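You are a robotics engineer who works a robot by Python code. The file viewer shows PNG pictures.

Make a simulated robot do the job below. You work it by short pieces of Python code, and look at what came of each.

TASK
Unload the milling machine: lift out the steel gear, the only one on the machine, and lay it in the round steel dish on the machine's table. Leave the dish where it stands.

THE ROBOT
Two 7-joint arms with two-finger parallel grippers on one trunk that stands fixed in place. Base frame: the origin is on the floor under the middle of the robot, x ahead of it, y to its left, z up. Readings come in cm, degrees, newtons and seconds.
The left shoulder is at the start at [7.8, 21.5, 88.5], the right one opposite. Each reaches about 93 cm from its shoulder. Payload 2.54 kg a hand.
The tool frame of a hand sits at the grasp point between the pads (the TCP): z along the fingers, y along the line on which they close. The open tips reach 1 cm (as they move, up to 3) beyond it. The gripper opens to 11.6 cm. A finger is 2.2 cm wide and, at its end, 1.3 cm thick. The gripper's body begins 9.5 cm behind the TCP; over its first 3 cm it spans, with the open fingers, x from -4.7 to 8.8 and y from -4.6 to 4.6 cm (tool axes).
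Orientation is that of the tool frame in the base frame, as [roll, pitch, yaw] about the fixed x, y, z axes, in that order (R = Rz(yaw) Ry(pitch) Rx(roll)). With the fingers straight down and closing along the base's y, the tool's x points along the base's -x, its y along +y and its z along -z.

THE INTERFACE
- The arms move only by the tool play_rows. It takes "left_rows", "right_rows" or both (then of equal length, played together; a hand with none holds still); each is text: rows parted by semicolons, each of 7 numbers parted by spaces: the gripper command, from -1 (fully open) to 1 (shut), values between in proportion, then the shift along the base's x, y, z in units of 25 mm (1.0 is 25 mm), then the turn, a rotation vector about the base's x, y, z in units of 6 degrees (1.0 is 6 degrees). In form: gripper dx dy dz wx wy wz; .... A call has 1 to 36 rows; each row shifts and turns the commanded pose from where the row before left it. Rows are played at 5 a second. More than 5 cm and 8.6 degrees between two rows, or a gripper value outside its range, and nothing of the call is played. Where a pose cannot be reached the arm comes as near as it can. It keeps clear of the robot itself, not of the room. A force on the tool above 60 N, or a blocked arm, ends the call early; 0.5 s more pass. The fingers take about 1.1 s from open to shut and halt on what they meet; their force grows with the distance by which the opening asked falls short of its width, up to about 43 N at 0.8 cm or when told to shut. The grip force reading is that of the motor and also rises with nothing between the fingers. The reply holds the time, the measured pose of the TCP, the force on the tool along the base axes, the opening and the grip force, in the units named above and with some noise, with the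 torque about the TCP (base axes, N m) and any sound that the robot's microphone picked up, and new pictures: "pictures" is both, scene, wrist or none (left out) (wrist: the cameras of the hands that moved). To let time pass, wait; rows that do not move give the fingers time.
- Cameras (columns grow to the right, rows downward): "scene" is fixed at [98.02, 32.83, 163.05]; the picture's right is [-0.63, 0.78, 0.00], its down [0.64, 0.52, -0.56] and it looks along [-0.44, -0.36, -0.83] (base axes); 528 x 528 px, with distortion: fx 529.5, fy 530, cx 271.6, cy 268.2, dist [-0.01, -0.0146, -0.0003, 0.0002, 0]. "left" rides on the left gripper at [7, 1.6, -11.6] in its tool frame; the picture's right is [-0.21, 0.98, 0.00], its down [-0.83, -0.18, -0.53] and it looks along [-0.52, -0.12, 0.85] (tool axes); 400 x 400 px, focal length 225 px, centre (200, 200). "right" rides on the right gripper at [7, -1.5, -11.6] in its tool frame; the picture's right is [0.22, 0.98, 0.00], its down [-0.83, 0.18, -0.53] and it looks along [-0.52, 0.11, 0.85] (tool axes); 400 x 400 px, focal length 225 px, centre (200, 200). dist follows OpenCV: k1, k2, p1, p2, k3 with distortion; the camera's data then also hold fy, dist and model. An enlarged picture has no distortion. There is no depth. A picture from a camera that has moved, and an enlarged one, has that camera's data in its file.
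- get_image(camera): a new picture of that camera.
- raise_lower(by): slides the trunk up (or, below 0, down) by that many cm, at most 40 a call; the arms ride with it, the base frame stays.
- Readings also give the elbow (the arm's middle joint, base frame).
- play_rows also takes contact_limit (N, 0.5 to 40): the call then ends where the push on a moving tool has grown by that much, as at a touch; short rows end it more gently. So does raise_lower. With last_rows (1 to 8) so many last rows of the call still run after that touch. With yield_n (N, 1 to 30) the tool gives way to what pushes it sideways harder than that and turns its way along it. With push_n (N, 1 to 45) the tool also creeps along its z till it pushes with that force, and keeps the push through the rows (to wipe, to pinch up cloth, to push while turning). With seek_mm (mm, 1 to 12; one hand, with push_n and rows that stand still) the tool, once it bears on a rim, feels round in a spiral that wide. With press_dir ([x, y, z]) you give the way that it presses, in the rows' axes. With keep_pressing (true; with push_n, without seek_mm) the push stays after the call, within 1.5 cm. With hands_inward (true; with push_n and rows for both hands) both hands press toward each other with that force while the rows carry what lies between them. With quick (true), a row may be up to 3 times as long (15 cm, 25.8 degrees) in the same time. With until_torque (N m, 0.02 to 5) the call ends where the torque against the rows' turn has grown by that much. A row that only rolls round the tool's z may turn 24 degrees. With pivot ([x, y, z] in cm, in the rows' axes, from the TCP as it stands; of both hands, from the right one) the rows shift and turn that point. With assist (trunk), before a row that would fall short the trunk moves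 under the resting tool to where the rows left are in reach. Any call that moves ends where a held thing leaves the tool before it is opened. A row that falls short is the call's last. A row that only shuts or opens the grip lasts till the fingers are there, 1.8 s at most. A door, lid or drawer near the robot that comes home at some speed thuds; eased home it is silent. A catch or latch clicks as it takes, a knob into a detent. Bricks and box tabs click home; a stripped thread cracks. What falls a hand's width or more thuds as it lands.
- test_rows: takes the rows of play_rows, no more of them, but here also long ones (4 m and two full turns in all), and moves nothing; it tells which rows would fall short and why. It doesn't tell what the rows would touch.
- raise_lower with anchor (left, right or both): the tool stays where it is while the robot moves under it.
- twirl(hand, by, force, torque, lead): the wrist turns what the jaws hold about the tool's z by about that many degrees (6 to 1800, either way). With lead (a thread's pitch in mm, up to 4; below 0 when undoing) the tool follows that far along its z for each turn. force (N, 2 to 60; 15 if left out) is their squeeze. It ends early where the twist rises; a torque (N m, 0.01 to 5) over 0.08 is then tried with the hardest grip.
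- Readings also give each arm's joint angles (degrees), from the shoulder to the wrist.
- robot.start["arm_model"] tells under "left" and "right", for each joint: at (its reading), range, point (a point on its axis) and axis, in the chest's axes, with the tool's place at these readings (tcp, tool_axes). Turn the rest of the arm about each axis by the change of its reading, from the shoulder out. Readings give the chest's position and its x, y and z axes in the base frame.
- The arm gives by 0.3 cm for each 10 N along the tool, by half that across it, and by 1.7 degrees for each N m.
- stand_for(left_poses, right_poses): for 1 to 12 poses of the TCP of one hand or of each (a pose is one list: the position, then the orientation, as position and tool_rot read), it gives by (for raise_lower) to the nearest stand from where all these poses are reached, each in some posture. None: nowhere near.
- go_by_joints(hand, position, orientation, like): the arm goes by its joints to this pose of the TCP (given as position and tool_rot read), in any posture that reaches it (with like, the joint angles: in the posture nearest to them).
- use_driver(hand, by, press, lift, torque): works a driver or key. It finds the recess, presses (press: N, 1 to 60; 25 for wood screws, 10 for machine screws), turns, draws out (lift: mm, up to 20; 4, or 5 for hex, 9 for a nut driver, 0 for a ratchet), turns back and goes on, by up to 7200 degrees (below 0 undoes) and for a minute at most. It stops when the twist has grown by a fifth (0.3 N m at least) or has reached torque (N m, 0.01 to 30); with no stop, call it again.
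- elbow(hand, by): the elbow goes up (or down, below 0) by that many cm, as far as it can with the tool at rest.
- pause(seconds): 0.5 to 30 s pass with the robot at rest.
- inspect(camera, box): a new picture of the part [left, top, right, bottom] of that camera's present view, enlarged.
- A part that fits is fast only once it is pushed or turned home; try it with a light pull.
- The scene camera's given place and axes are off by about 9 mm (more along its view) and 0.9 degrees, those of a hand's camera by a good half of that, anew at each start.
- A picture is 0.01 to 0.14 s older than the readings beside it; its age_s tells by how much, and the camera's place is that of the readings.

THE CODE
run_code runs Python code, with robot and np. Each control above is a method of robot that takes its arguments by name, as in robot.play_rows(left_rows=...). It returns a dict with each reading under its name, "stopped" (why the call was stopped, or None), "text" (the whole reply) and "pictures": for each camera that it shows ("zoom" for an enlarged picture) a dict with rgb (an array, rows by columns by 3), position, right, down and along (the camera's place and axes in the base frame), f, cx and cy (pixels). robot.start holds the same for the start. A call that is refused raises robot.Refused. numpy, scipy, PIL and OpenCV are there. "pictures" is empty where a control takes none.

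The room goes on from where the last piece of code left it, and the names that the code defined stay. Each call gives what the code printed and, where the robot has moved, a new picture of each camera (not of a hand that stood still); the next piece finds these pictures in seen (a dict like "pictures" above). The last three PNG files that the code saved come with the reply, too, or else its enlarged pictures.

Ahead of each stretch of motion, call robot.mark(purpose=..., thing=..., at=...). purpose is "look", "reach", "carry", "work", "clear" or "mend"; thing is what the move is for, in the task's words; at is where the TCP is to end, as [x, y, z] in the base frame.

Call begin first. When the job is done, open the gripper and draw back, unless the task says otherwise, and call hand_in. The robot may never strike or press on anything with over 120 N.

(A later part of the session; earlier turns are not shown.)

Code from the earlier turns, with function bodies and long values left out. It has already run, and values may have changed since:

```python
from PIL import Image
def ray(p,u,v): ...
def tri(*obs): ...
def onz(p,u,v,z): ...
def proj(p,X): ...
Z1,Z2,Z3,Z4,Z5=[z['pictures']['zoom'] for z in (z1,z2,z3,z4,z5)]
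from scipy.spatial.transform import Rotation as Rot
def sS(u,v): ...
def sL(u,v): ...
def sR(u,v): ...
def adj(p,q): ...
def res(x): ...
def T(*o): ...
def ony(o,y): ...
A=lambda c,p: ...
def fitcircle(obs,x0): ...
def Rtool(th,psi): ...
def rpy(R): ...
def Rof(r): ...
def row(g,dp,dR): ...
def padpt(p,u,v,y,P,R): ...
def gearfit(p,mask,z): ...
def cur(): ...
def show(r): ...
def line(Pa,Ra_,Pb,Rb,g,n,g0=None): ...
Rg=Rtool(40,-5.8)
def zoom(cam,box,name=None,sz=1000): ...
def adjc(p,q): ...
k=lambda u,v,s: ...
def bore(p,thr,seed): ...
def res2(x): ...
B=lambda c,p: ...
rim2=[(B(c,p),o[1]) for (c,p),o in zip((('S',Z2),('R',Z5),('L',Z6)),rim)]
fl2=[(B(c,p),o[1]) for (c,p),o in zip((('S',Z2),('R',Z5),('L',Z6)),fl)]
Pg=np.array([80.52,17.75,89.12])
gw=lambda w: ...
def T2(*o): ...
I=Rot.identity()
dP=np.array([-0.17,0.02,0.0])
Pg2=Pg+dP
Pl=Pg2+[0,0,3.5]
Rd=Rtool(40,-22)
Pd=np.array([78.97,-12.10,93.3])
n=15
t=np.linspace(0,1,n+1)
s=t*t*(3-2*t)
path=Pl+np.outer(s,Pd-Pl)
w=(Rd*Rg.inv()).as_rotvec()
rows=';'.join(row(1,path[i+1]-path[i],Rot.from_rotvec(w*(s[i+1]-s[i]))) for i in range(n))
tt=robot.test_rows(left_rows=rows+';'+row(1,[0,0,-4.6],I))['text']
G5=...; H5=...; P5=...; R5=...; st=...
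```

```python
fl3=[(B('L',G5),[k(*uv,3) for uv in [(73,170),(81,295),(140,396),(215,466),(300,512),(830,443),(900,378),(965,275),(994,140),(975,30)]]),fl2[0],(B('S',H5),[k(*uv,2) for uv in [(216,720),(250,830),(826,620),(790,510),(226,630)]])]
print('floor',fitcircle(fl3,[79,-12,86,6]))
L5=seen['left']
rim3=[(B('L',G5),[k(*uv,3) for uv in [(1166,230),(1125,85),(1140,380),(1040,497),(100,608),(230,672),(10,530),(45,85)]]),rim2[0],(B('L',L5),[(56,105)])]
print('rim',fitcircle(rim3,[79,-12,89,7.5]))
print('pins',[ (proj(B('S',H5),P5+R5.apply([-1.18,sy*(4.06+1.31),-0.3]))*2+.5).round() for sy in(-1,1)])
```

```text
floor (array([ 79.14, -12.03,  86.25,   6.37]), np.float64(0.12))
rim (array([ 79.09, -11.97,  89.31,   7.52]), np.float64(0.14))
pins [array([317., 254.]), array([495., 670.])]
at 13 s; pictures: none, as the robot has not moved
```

```python
dz=[-0.3,-0.5,-0.5,-0.5,-0.5,-0.5,-0.45,-0.35,-0.25,-0.18,-0.13,-0.1,-0.1,-0.1,-0.1,-0.1,-0.1]
fx=[0.3,0.4,0.3]+[0]*(len(dz)-3)
rows=';'.join(row(1,[0.04*a,0.22*a,b],I) for a,b in zip(fx,dz));print(sum(dz))
robot.mark(purpose='carry',thing='steel gear',at=[79.0,-11.95,88.9])
st=robot.play_rows(left_rows=rows,contact_limit=3);print(st['text'])
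G6=zoom('left',[40,20,360,340],'G6',1000)
H6=zoom('scene',[60,225,195,360],'H6',1056)
```

```text
-4.76
time: 16.5
left_position: [78.89, -11.96, 89.16]
left_tool_rot: [-179.6, 40.0, 158.2]
left_ft_force: [-0.5, -0.4, -2.6]
left_torque: [0.07, -0.02, 0.03]
left_grip_width: 8.12
left_finger_force: 42.4
left_joint angles: [115.8, -6.5, -111.2, 39.9, -71.2, 58.2, -155.0]
left_elbow: [39.31, 15.55, 102.82]
right_position: [31.13, -11.97, 108.78]
right_tool_rot: [179.9, 0.1, 179.8]
right_ft_force: [0.0, 0.1, 0.5]
right_torque: [-0.04, 0.02, 0.01]
right_grip_width: 11.61
right_finger_force: 0.1
right_joint angles: [158.1, 34.2, -98.4, 92.5, -29.5, 115.2, -111.2]
right_elbow: [19.45, -39.55, 116.45]
left joints allow a turn about the tool's z of: [10.0, -330.0]
trunk travel left (down, up): [-12.1, 16.8]
chest position: [4.69, 0.11, 88.45]
chest axes: [[1.0, 0.0, -0.0002], [0.0, 1.0, 0.0], [0.0002, 0.0, 1.0]]
stopped in row 14 (left hand): the force on the tool changed by as much as was asked; the commanded pose now lies on the row's line, as far along as the tool got
at 16 s; pictures: scene, left, G6.png, H6.png
```

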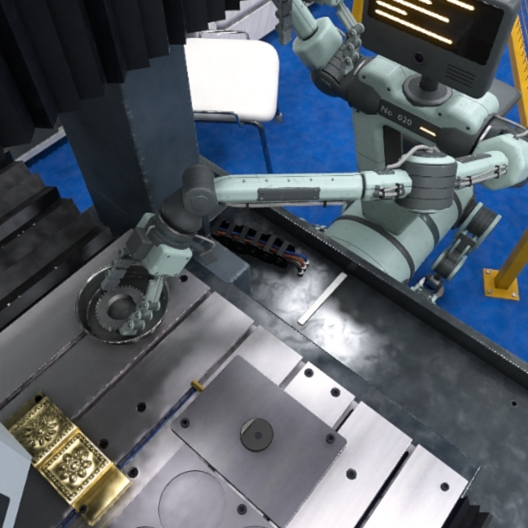

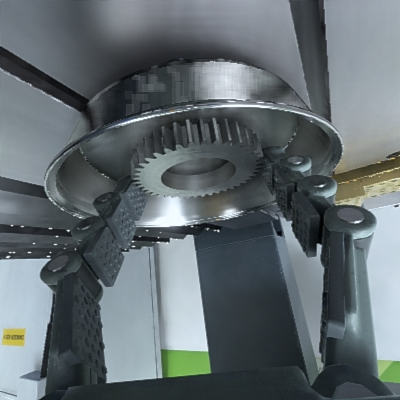

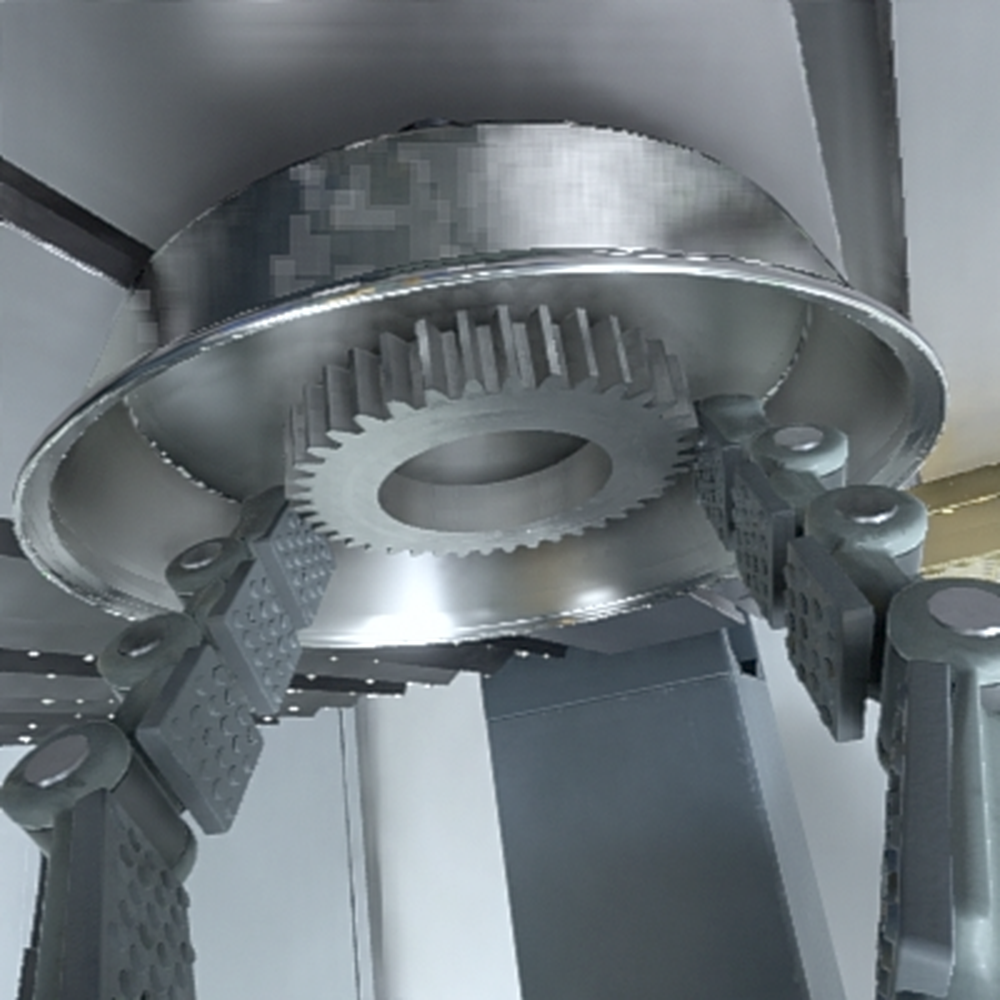

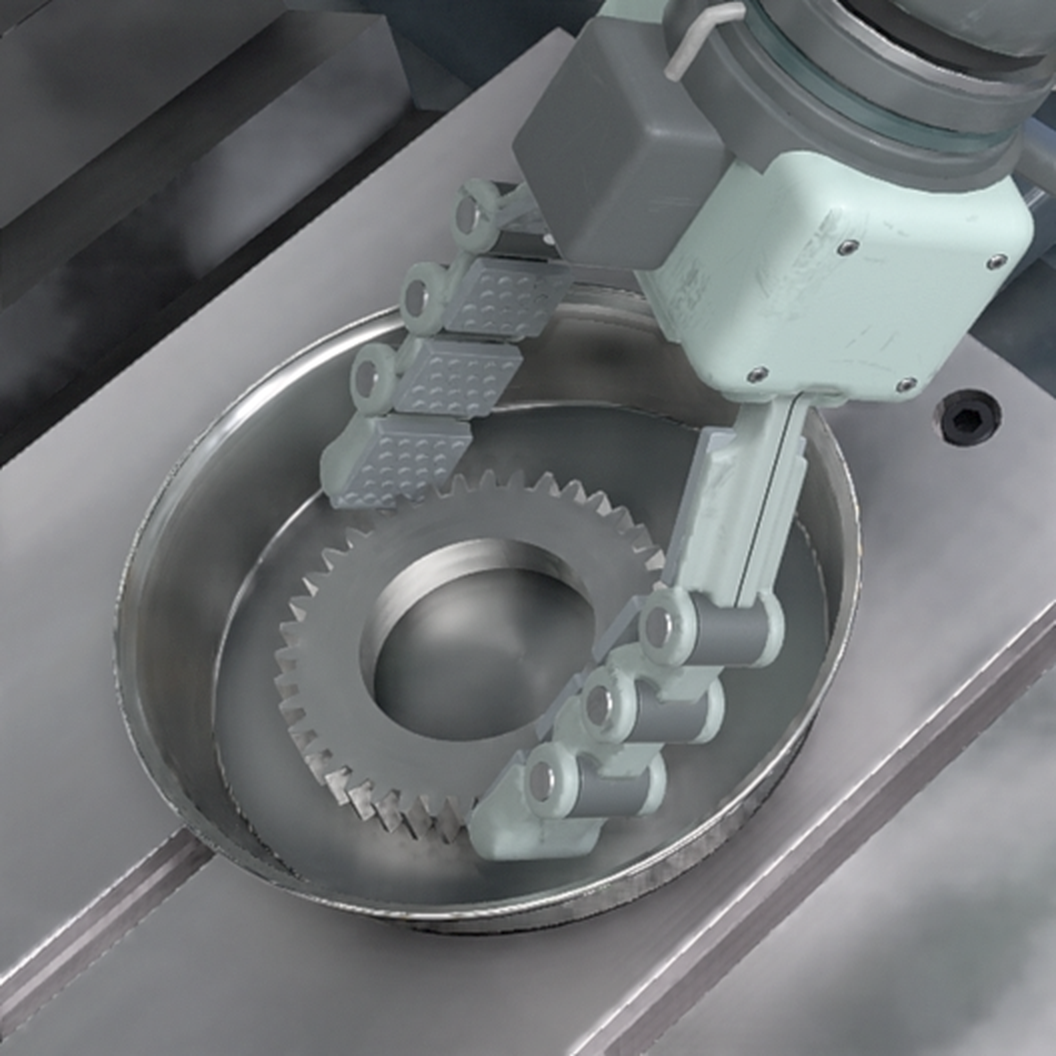

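```python
robot.mark(purpose='clear',thing='steel gear',at=[78.9,-11.96,89.05])
go=gw(8.9)
st=robot.play_rows(left_rows=';'.join([row(1,[0,0,-0.1],I)]+[row(go,[0,0,0],I)]*2));print(st['text'])
G7=zoom('left',[40,20,360,340],'G7',1000)
H7=zoom('scene',[60,225,195,360],'H7',1056)
```

```text
time: 17.5
left_position: [78.99, -11.86, 88.97]
left_tool_rot: [-179.8, 40.1, 158.2]
left_ft_force: [0.7, 0.4, 0.2]
left_mean force: [0.21, -0.22, -0.19]
left_torque: [-0.01, 0.0, -0.01]
left_grip_width: 8.84
left_finger_force: 0.0
left_joint angles: [115.7, -6.4, -111.2, 40.0, -71.3, 58.1, -154.9]
left_elbow: [39.38, 15.68, 102.71]
right_position: [31.11, -11.97, 108.79]
right_tool_rot: [179.9, 0.1, 179.8]
right_ft_force: [0.5, 0.3, 0.9]
right_mean force: [-0.21, -0.02, -0.55]
right_torque: [0.02, -0.01, -0.01]
right_grip_width: 11.61
right_finger_force: 0.1
right_joint angles: [158.1, 34.2, -98.4, 92.5, -29.5, 115.2, -111.2]
right_elbow: [19.45, -39.55, 116.45]
left joints allow a turn about the tool's z of: [10.0, -330.0]
trunk travel left (down, up): [-12.1, 16.8]
chest position: [4.68, 0.11, 88.46]
chest axes: [[1.0, 0.0, 0.0], [0.0, 1.0, 0.0], [0.0, 0.0, 1.0]]
at 18 s; pictures: scene, left, G7.png, H7.png
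```

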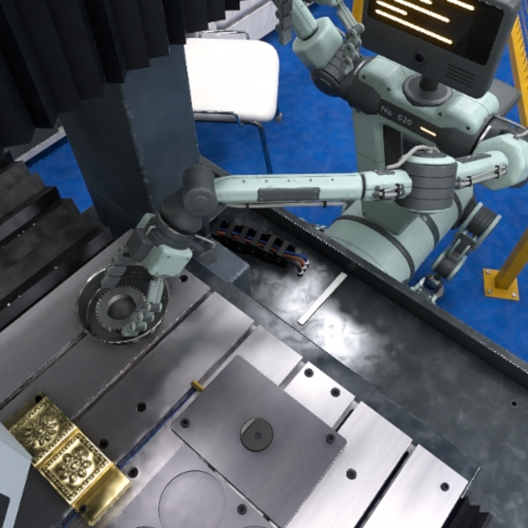

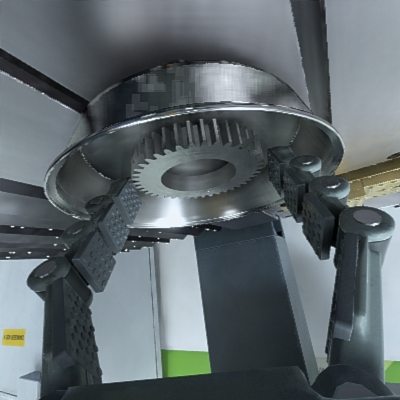

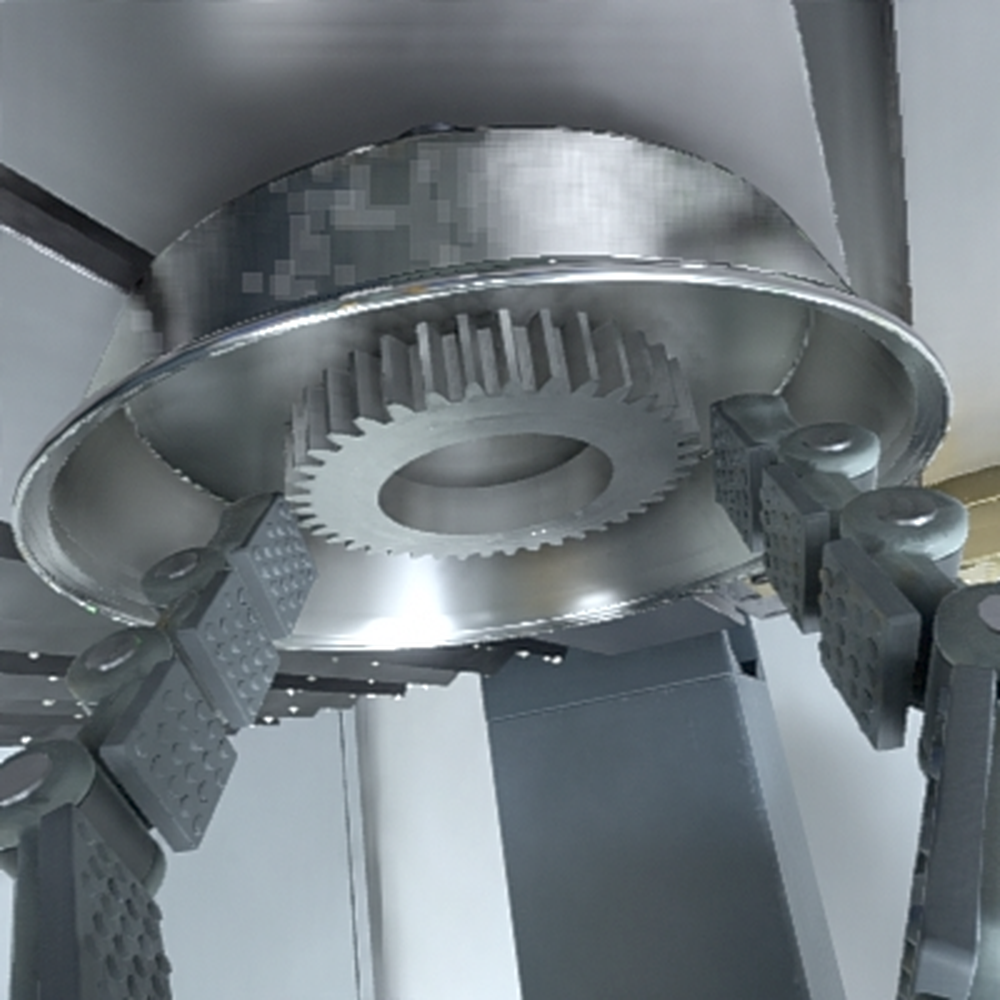

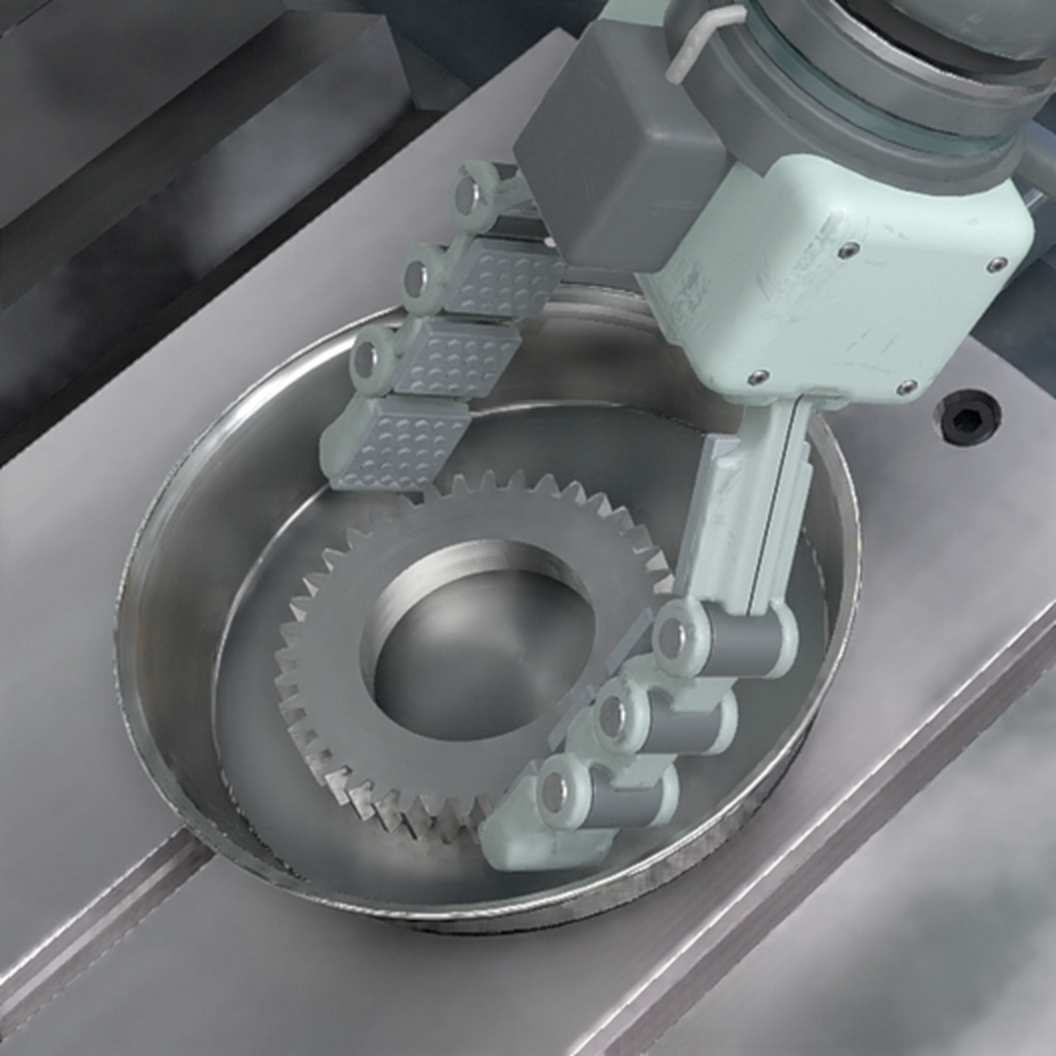

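```python
Pa=np.array([78.95,-11.9,89.0]);Pe=np.array([68.,-2.,100.])
C=[Pa,Pa+[0,0,7.0],Pa+[-2.5,1.5,9.5],Pe]
n=12;t=np.linspace(0,1,n+1);s=(t*t*(3-2*t))[:,None]
path=(1-s)**3*C[0]+3*(1-s)**2*s*C[1]+3*(1-s)*s**2*C[2]+s**3*C[3]
rows=';'.join(row(-1 if path[i,2]>93.5 else go,path[i+1]-path[i],I) for i in range(n))
tt=robot.test_rows(left_rows=rows)['text'];print(tt,(path-Pa).round(1)[:7])
if 'every row' in tt:
    robot.mark(purpose='clear',thing='steel gear',at=Pe.tolist())
    st=robot.play_rows(left_rows=rows);print(st['text'])
    H8=zoom('scene',[60,240,190,370])
    Image.fromarray(np.hstack([Z2['rgb'],H8['rgb']])).save('cmp.png')
```

```text
every row is in reach [[ 0.   0.   0. ]
 [-0.   0.   0.4]
 [-0.   0.   1.5]
 [-0.2  0.1  3. ]
 [-0.6  0.4  4.6]
 [-1.2  0.9  6.2]
 [-2.3  1.8  7.6]]
time: 20.4
left_position: [67.93, -2.01, 100.06]
left_tool_rot: [-179.7, 40.0, 158.2]
left_ft_force: [0.2, 0.3, -0.6]
left_torque: [0.02, -0.03, -0.03]
left_grip_width: 11.57
left_finger_force: 0.1
left_joint angles: [134.2, 16.4, -108.9, 73.5, -69.9, 64.1, -145.5]
left_elbow: [32.68, 29.73, 111.64]
right_position: [31.12, -11.97, 108.79]
right_tool_rot: [179.9, 0.1, 179.8]
right_ft_force: [-0.4, -0.3, 0.0]
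right_torque: [0.03, -0.02, 0.0]
right_grip_width: 11.61
right_finger_force: 0.1
right_joint angles: [158.1, 34.1, -98.4, 92.4, -29.4, 115.3, -111.3]
right_elbow: [19.45, -39.55, 116.45]
left joints allow a turn about the tool's z of: [20.0, -340.0]
trunk travel left (down, up): [-12.1, 16.8]
chest position: [4.81, 0.03, 88.4]
chest axes: [[1.0, 0.0, 0.0], [0.0, 1.0, 0.0], [0.0, 0.0, 1.0]]
at 20 s; pictures: scene, left, cmp.png
```

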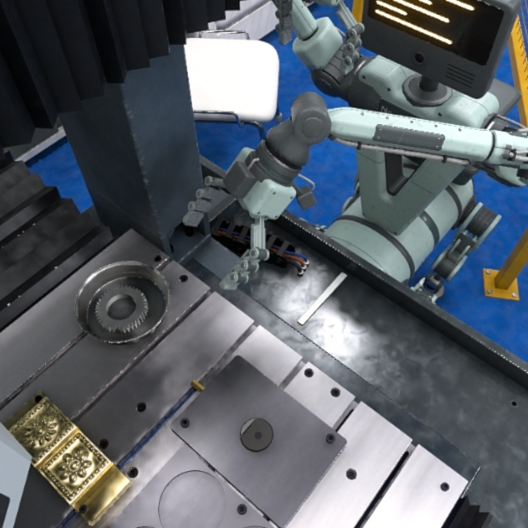

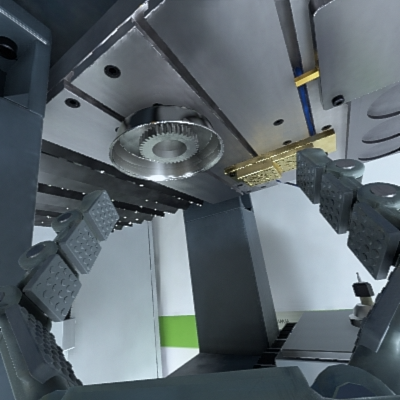

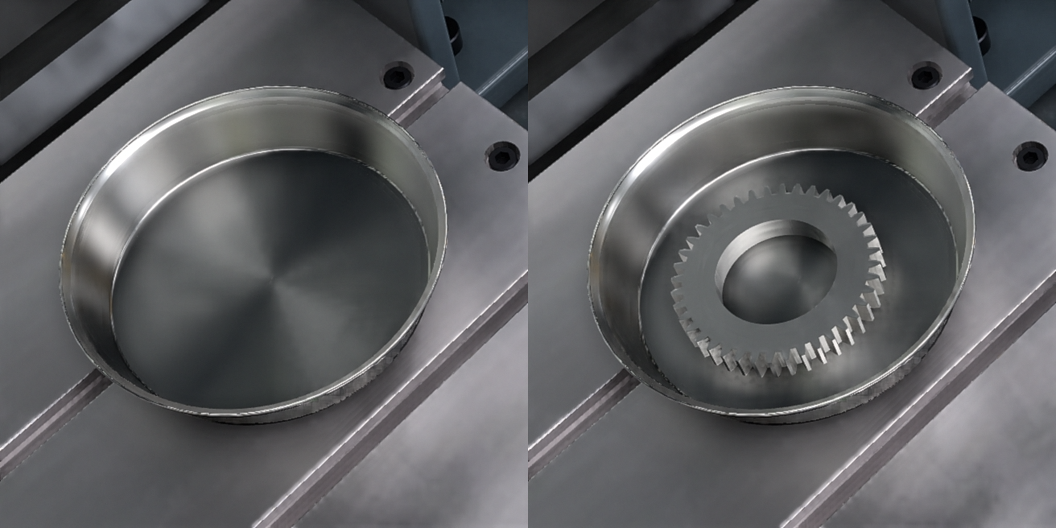

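Request:
hand_in()

```text
Handed in.
```

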